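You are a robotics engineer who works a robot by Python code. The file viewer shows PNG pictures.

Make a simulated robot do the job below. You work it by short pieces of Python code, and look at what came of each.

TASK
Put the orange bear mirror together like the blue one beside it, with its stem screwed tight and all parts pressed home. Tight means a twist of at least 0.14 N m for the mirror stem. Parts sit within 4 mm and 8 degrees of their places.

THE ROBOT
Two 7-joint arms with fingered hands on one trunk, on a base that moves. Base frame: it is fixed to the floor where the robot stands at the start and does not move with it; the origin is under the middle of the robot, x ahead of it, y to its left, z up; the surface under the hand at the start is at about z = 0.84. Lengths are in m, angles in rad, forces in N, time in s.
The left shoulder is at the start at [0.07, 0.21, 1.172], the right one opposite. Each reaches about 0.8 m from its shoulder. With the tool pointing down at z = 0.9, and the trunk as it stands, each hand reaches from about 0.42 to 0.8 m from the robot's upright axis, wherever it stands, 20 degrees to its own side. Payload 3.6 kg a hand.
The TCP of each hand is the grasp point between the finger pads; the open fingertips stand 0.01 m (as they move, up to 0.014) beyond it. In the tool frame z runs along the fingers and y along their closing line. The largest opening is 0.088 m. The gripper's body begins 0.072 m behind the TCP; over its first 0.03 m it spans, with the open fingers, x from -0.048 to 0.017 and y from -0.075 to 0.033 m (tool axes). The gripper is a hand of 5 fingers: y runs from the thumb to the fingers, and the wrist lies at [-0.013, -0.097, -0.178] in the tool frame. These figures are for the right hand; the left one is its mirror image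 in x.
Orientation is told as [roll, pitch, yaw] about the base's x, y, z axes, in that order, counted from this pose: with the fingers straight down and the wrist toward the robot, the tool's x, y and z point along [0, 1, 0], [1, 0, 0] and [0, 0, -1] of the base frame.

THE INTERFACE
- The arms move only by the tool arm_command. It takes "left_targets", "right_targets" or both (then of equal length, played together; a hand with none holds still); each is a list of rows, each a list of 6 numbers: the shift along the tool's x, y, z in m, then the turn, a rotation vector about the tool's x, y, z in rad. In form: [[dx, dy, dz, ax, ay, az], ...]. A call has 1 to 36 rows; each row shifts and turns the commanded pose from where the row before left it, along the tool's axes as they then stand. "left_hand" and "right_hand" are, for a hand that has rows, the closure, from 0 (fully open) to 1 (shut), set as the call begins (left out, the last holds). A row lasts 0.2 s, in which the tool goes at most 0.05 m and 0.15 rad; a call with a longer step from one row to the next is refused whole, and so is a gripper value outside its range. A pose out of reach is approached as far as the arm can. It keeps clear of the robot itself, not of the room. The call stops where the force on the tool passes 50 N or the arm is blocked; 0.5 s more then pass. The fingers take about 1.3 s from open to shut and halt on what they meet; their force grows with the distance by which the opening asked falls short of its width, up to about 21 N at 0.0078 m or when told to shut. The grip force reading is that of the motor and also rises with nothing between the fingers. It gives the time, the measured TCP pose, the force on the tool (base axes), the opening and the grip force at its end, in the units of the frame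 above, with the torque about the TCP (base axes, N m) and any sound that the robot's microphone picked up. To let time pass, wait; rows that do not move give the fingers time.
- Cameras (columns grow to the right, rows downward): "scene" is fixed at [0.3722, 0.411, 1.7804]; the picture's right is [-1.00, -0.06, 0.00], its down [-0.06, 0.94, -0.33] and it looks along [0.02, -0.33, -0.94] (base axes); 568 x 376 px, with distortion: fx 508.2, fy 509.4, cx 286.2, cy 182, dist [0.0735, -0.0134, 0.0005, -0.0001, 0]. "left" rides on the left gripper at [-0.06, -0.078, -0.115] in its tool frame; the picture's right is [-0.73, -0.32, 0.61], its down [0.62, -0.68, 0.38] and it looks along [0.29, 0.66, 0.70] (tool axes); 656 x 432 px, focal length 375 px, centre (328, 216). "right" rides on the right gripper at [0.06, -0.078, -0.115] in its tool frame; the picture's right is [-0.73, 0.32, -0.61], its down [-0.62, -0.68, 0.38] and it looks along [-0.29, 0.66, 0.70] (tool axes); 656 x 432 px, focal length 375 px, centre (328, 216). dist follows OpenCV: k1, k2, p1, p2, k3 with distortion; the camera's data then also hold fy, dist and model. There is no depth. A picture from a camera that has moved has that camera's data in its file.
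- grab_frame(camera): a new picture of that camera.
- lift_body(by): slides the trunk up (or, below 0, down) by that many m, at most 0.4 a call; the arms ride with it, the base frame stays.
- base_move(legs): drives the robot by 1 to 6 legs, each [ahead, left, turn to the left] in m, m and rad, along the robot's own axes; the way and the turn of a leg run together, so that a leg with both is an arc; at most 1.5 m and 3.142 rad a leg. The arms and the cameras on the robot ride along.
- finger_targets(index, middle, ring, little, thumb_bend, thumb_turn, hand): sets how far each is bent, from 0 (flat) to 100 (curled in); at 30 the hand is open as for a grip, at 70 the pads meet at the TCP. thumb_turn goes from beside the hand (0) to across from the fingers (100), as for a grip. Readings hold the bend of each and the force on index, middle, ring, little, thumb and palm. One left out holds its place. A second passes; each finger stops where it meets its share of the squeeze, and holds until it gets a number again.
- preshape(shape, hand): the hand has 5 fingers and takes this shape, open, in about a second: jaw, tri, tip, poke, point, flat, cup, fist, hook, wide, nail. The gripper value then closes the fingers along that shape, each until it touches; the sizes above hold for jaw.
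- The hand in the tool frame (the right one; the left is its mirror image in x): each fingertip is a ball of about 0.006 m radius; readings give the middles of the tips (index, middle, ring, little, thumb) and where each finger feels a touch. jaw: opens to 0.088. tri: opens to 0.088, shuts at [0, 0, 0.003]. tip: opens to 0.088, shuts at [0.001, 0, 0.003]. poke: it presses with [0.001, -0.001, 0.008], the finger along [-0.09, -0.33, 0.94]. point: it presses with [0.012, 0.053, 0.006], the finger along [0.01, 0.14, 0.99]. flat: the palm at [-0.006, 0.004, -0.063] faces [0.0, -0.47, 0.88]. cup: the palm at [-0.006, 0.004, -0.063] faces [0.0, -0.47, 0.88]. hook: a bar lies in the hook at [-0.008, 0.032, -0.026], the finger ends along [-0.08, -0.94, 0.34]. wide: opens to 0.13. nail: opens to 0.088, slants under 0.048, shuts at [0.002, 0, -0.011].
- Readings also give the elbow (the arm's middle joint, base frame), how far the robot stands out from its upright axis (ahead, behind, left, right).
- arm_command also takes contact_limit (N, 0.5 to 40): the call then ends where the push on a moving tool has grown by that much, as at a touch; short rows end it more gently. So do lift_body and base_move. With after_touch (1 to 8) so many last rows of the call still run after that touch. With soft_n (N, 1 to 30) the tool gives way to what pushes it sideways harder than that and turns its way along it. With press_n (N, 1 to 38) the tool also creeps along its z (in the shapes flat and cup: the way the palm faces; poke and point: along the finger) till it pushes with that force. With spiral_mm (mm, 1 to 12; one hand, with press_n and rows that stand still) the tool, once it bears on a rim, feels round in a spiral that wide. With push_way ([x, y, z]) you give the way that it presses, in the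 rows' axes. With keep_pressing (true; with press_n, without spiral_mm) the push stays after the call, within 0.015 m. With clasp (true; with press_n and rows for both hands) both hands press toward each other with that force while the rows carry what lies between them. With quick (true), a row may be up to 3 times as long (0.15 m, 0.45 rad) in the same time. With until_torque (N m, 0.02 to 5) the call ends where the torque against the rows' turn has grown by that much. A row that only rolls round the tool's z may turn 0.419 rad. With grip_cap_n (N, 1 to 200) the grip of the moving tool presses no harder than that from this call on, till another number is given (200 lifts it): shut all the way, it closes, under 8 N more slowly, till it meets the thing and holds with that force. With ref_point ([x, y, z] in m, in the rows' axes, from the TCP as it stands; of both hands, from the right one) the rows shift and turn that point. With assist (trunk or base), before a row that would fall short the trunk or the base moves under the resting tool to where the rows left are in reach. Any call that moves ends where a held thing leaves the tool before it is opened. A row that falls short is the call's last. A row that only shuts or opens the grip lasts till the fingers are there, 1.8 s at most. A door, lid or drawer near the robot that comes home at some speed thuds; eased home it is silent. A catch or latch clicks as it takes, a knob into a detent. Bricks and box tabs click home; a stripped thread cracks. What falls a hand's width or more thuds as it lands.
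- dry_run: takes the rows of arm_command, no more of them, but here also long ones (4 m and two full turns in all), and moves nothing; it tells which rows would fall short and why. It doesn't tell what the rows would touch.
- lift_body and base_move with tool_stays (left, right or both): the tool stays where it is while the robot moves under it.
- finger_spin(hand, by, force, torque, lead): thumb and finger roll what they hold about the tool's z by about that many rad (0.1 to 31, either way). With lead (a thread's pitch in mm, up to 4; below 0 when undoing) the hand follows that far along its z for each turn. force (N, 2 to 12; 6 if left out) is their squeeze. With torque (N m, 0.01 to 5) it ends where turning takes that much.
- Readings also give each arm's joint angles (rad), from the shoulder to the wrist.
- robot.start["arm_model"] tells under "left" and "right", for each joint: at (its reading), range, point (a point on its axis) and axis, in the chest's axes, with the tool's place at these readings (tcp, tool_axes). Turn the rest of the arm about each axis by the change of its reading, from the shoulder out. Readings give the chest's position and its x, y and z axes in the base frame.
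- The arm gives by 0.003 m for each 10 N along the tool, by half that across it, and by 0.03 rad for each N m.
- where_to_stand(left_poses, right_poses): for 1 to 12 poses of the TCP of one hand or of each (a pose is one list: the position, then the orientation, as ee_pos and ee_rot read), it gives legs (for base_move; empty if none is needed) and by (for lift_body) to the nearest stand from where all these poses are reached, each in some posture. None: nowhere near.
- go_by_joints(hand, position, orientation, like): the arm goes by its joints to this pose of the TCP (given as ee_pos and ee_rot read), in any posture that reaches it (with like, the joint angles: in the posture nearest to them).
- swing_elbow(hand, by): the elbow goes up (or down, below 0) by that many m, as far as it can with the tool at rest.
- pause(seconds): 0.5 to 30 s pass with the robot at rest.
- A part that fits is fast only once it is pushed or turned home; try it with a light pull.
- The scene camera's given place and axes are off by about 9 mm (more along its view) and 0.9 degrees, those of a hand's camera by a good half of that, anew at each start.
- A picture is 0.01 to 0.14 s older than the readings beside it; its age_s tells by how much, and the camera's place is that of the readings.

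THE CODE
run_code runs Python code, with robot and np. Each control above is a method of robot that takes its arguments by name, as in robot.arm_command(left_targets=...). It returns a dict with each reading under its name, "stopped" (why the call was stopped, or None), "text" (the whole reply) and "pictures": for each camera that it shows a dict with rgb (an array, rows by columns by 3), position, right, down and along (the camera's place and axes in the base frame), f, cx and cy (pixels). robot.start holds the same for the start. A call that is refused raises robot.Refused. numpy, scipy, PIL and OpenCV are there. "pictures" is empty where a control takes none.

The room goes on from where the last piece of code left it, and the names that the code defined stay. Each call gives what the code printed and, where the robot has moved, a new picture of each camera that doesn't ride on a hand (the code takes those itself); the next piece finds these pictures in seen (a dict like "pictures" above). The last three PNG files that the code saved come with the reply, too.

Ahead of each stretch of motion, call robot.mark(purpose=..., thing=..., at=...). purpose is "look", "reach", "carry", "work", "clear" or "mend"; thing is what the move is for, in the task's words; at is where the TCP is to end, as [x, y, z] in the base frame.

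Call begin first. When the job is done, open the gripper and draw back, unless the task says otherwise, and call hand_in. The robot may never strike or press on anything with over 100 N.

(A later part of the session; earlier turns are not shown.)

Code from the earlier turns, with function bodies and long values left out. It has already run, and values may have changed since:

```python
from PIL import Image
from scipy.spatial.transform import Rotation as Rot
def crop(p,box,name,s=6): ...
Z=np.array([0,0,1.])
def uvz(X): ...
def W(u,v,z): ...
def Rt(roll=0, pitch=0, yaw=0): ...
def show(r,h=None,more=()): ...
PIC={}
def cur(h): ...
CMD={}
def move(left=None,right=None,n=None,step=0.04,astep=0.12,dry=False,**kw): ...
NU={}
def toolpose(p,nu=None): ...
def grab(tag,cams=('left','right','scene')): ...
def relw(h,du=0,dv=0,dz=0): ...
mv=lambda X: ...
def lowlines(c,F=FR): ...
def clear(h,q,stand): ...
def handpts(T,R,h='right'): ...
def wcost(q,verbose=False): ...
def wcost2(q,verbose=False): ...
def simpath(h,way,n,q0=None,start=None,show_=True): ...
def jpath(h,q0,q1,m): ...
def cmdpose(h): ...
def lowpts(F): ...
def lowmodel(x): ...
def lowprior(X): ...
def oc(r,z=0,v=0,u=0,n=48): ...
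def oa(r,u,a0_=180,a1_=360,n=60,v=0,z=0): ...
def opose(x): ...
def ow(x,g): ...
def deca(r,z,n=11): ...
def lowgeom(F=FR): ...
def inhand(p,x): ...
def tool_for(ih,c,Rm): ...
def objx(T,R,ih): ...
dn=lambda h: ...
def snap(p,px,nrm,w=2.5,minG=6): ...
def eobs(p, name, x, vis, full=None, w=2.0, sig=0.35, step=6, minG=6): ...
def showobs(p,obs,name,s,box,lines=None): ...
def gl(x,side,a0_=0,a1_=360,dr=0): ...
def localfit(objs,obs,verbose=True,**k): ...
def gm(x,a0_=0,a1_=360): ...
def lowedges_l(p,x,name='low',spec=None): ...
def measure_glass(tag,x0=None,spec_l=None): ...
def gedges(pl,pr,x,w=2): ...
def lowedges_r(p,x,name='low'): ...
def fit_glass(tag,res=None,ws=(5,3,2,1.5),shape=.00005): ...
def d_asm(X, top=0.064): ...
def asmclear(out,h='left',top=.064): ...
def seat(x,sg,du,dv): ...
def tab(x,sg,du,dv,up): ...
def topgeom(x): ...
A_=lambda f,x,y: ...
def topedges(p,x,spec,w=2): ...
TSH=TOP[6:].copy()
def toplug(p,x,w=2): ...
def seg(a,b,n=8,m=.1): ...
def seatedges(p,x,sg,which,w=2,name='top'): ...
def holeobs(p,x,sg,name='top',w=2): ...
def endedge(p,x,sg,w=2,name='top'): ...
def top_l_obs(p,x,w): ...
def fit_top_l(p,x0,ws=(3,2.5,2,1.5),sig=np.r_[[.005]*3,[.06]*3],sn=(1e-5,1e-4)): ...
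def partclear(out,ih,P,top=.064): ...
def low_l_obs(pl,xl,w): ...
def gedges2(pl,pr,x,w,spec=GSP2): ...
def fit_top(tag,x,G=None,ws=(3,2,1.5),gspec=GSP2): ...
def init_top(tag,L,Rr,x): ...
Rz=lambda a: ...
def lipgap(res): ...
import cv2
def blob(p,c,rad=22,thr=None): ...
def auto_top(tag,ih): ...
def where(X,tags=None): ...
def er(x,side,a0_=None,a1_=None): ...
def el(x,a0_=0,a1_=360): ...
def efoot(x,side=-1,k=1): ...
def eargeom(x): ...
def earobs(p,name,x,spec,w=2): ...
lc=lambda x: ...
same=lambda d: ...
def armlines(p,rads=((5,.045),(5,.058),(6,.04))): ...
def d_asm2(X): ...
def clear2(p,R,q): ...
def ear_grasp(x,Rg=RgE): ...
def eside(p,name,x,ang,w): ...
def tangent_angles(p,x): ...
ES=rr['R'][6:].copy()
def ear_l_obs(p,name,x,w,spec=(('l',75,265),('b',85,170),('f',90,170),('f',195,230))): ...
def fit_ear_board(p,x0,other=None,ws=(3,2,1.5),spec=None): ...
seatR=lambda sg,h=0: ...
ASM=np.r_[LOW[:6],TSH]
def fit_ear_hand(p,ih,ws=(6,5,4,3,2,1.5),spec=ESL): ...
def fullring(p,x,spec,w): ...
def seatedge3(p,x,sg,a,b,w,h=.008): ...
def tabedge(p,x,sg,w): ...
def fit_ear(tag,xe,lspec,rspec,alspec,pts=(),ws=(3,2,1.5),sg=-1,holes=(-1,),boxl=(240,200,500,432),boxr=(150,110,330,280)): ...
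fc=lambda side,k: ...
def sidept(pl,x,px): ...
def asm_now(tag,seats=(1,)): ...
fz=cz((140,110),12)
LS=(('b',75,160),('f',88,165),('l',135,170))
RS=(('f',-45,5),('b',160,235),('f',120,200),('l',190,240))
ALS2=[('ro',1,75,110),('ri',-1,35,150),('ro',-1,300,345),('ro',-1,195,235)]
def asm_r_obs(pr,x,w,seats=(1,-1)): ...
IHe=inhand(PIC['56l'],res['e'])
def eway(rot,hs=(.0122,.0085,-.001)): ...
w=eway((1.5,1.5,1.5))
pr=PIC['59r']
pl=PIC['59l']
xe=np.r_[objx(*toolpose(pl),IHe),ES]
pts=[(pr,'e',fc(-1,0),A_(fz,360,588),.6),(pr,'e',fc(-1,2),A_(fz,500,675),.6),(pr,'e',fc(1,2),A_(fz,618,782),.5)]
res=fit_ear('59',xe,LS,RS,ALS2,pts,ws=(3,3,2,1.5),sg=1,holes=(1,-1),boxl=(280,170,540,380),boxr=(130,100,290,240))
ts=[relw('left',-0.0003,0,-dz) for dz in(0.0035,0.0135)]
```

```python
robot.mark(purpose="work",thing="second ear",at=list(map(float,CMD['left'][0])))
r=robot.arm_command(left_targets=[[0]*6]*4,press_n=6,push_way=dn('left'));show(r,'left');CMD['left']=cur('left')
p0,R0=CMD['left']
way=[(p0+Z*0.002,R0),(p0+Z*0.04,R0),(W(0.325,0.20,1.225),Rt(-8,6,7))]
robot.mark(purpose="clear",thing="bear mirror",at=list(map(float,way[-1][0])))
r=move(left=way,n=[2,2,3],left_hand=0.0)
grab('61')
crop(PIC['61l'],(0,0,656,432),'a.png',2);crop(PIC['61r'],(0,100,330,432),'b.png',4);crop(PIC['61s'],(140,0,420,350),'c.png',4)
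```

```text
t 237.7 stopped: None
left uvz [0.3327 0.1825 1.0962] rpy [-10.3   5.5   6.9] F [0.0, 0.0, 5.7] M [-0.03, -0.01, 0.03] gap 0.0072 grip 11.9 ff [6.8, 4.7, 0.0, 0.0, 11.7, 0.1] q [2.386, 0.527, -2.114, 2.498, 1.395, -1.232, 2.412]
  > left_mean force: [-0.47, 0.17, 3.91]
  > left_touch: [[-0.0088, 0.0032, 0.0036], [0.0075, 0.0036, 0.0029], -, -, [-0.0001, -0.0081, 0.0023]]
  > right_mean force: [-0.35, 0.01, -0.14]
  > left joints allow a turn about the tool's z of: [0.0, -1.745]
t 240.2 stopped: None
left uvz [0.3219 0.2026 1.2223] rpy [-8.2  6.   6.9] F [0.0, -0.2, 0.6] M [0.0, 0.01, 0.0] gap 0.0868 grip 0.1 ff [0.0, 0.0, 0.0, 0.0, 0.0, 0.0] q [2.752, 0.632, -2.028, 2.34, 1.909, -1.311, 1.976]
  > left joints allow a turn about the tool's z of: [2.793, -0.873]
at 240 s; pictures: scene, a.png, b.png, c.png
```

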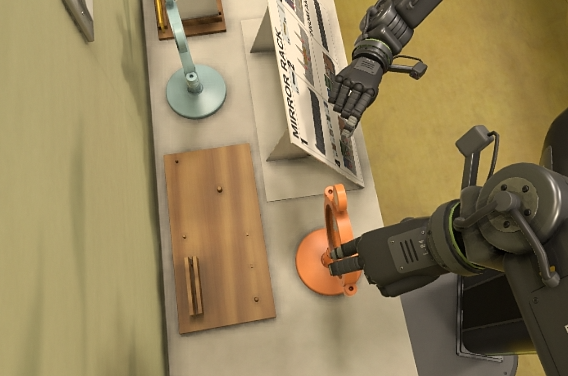

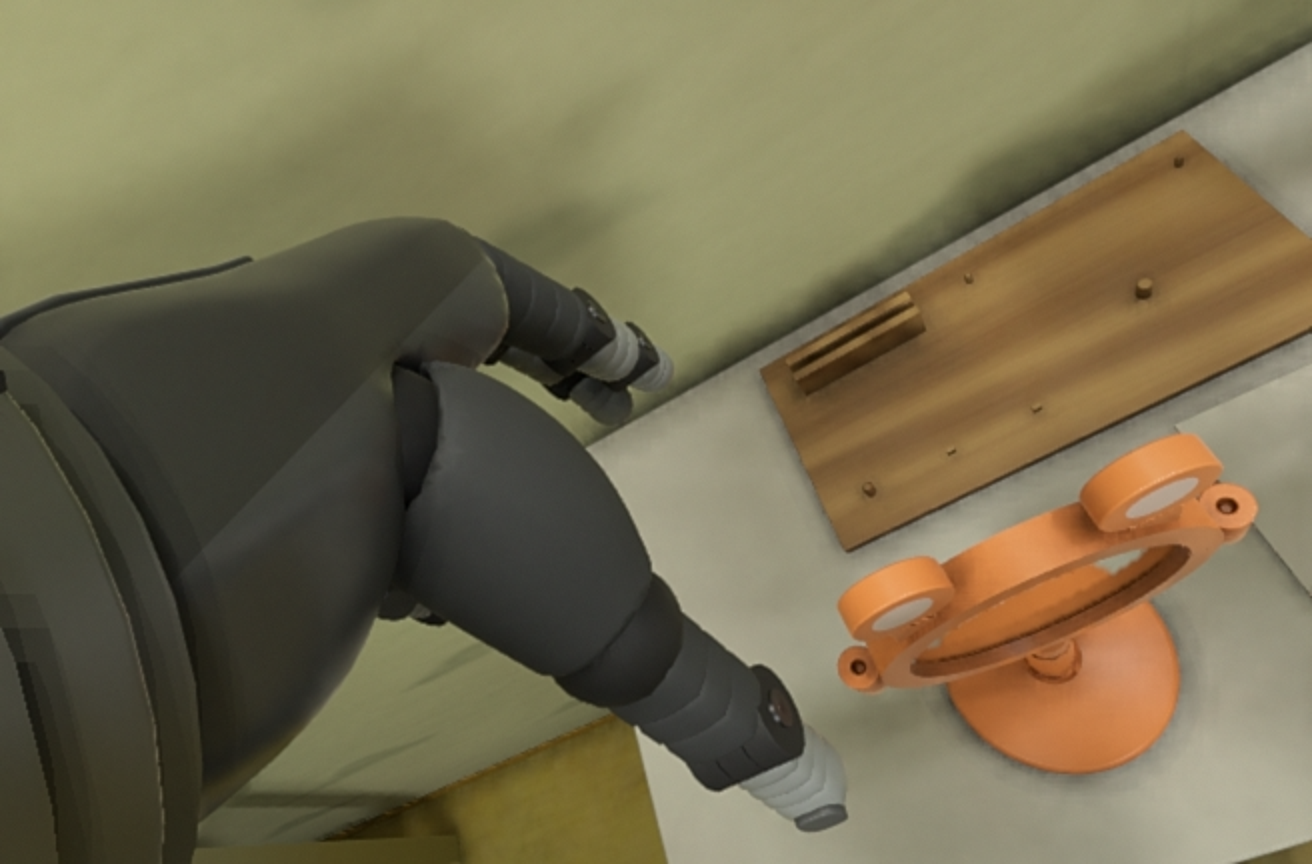

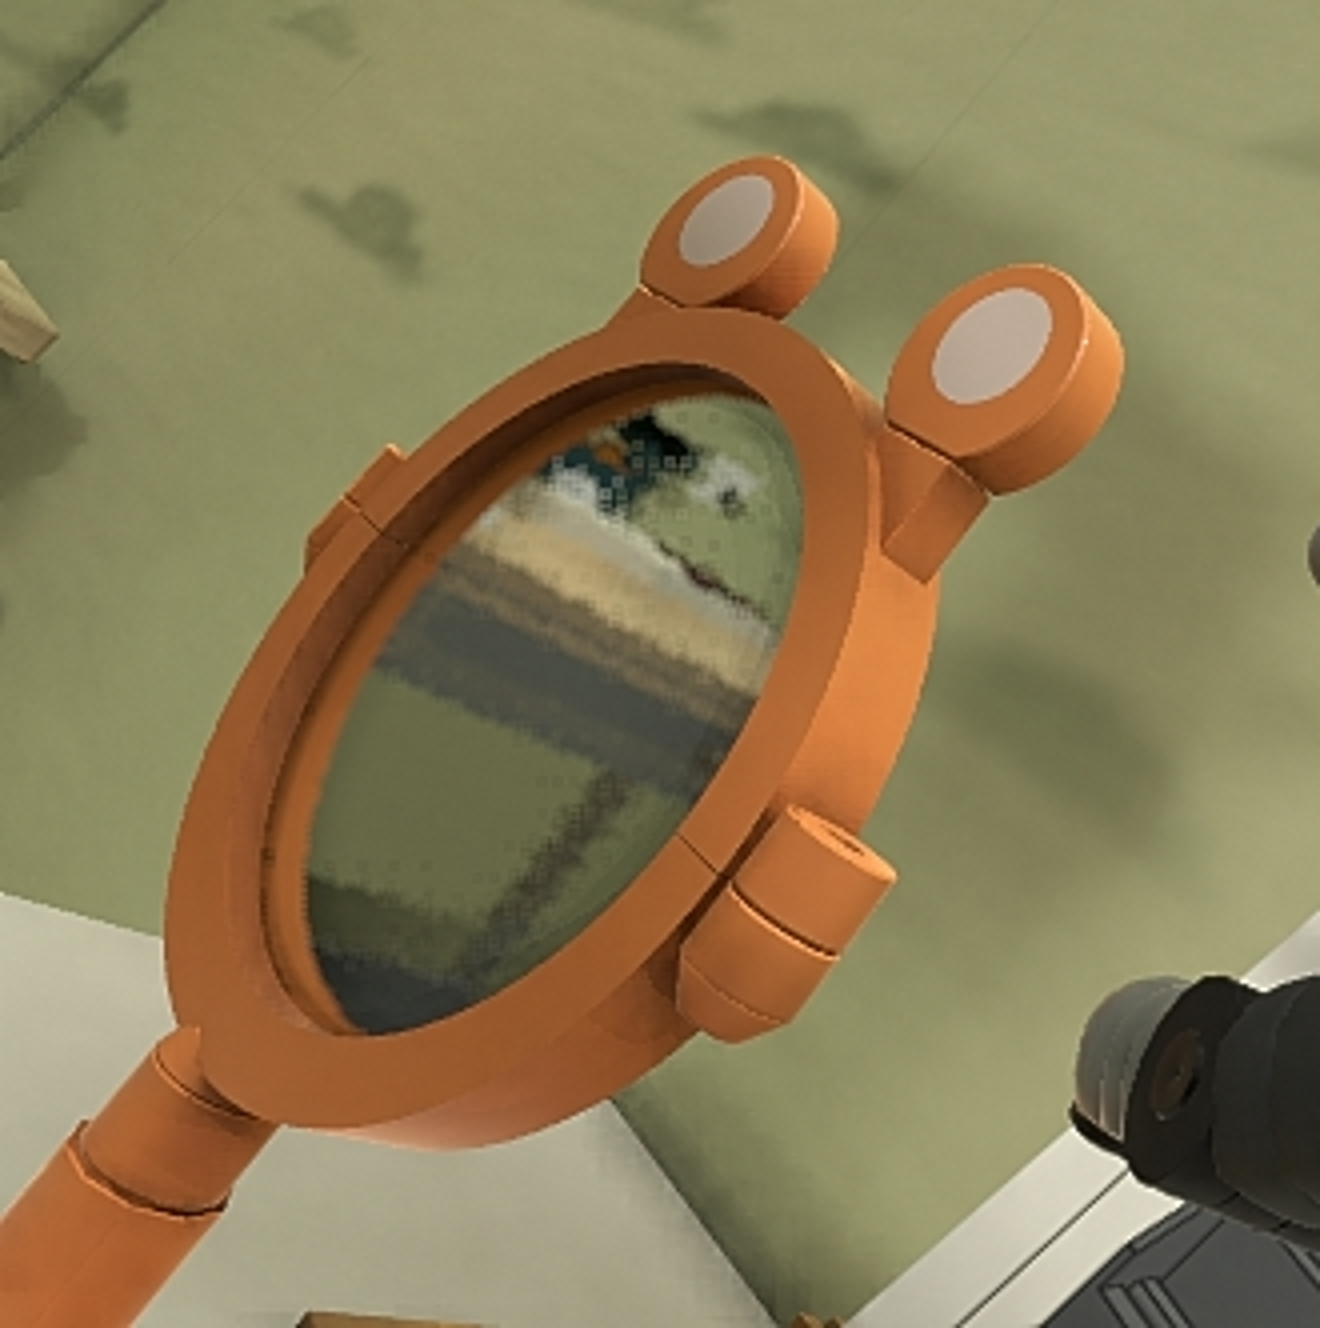

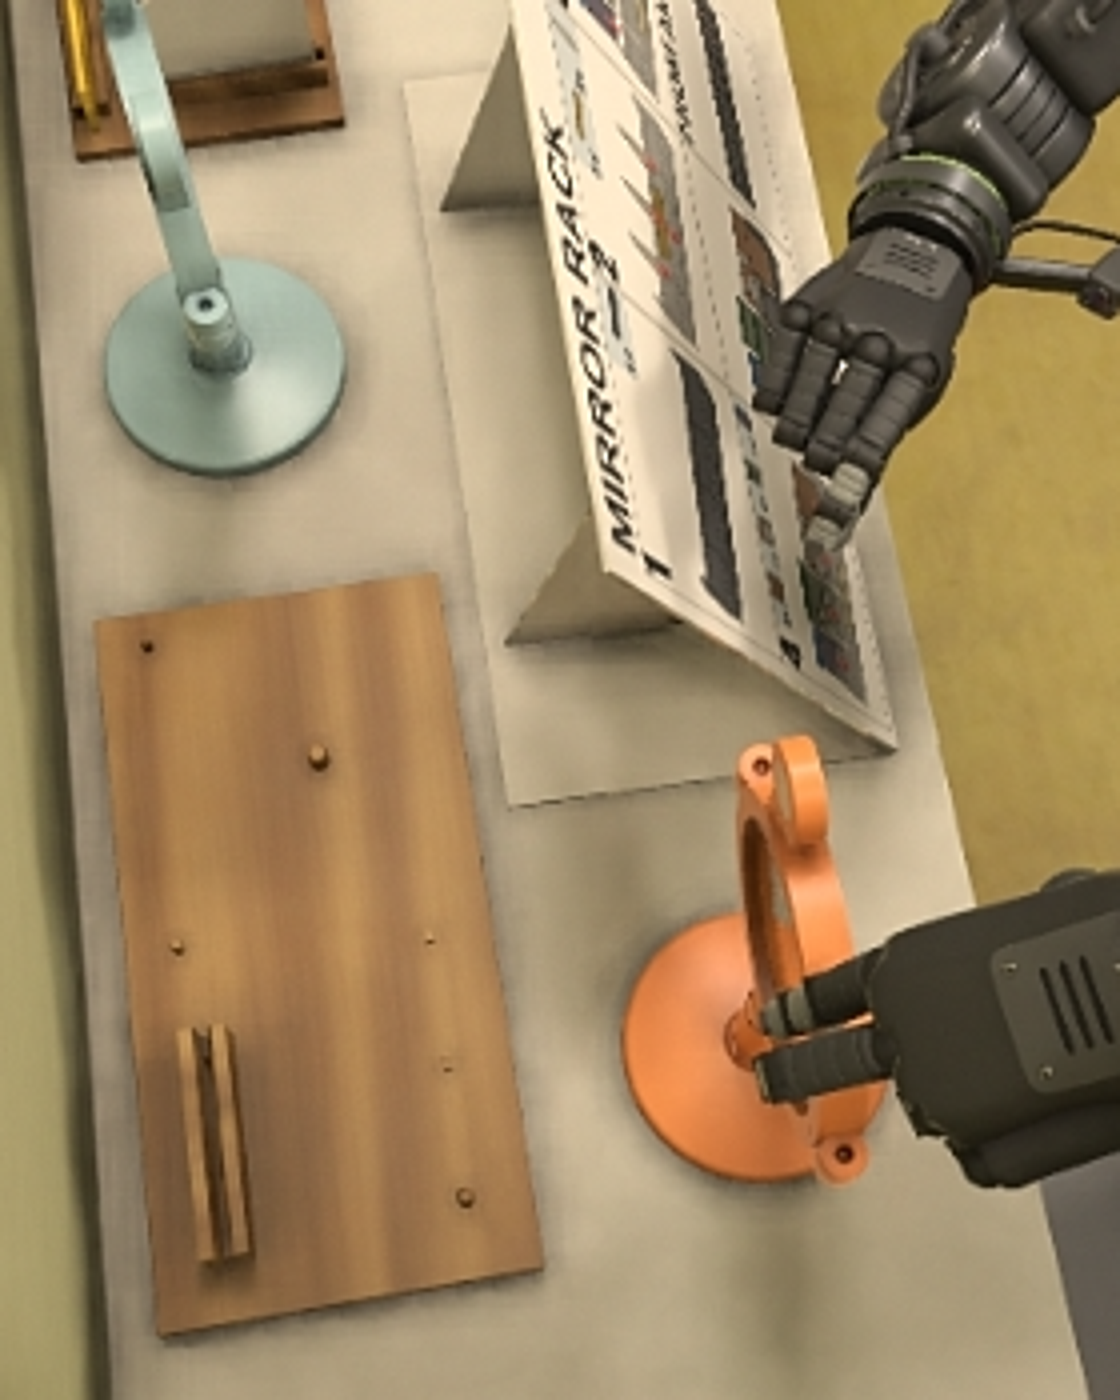

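```python
pl,pr=PIC['61l'],PIC['61r'];NU['61l']=np.zeros(6);NU['61r']=NU['46r'].copy()
rr={'top':ASM.copy()}
for k,sg in(('eR',-1),('eL',1)): rr[k]=np.r_[seatR(sg)[0],ASM[3:6],ES]
x00={k:v.copy() for k,v in rr.items()}
for w in(3,2,1.5):
    oe=asm_r_obs(pr,rr['top'],min(w,2))+fullring(pl,rr['top'],[('ro',1,70,110),('ri',-1,35,150),('ro',-1,300,345)],w)+holeobs(pl,rr['top'],1,w=w)+holeobs(pl,rr['top'],-1,w=w)
    for k in('eR','eL'): oe+=earobs(pr,k,rr[k],[('l',0,360),('f',-40,80),('b',120,200)],min(w,2))+earobs(pl,k,rr[k],[('l',0,360),('b',30,150)],min(w,2))
    rr,_,_=localfit({'top':(ASM,np.r_[[.001]*3,[.005]*3,[1e-5]*8]),**{k:(x00[k],np.r_[[.004]*3,.03,.1,.1,[1e-5]*5]) for k in('eR','eL')}},oe,sn=(.0015,.002),verbose=False,nu0={'61r':NU['26r'],'61l':np.zeros(6)})
c,Rm=opose(rr['top']);print('frame',uvz(c),np.degrees(rr['top'][3:6]).round(2))
for k,sg in(('eR',-1),('eL',1)):
    e,Re_=opose(rr[k]);print(k,((Rm.T@(e-c)-[0,sg*TSH[1],TSH[2]])*1000).round(1),np.degrees(Rot.from_matrix(Rm.T@Re_).as_rotvec()).round(1))
g=lambda t,b:cv2.cvtColor(PIC[t]['rgb'],cv2.COLOR_RGB2GRAY)[b[1]:b[3],b[0]:b[2]].astype(np.float32)
for name,b in(('board corner',(240,300,290,335)),('board far',(232,135,262,165)),('blue',(160,55,235,125)),('stand',(258,140,310,205))):
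    A=cv2.resize(g('0s',b),None,fx=8,fy=8,interpolation=cv2.INTER_CUBIC);B=cv2.resize(g('61s',b),None,fx=8,fy=8,interpolation=cv2.INTER_CUBIC)
    m=40;R_=cv2.matchTemplate(B,A[m:-m,m:-m],cv2.TM_CCOEFF_NORMED);_,v,_,l=cv2.minMaxLoc(R_);print(name,round(v,2),(np.array(l)-m)/8*1.9,'mm')
im=Image.new('RGB',(1136,376));im.paste(Image.fromarray(PIC['0s']['rgb']),(0,0));im.paste(Image.fromarray(PIC['61s']['rgb']),(568,0));im.save('a.png')
```

```text
frame [0.3302 0.1398 1.01  ] [-0.18  0.1   0.39]
eR [-0.4 -0.4  1.3] [-0.5  0.4  0.3]
eL [-0.4 -0.8  1.5] [-0.2  0.6  2.2]
board corner 0.84 [ 9.5 -1.9] mm
board far 0.71 [ 1.1875 -2.1375] mm
blue 0.54 [-0.2375  0.    ] mm
stand 0.93 [ 0.7125 -0.2375] mm
at 240 s; pictures: a.png
```

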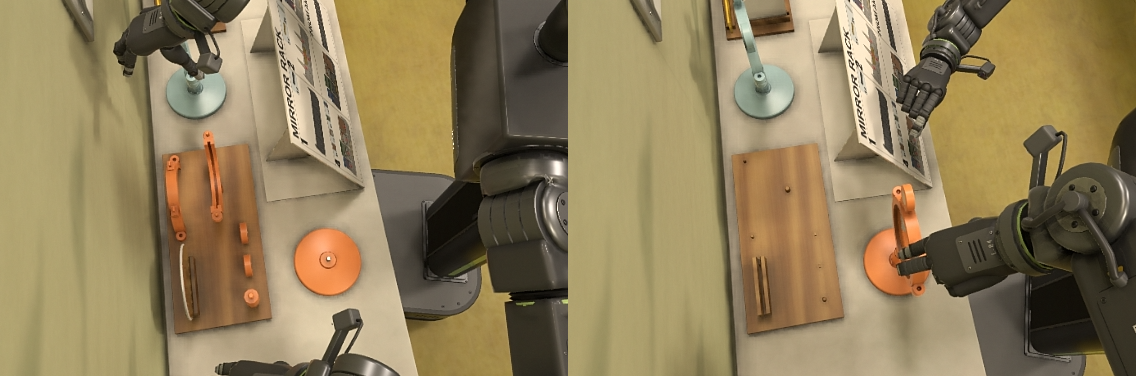

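Request:
hand_in()

```text
Handed in.
```

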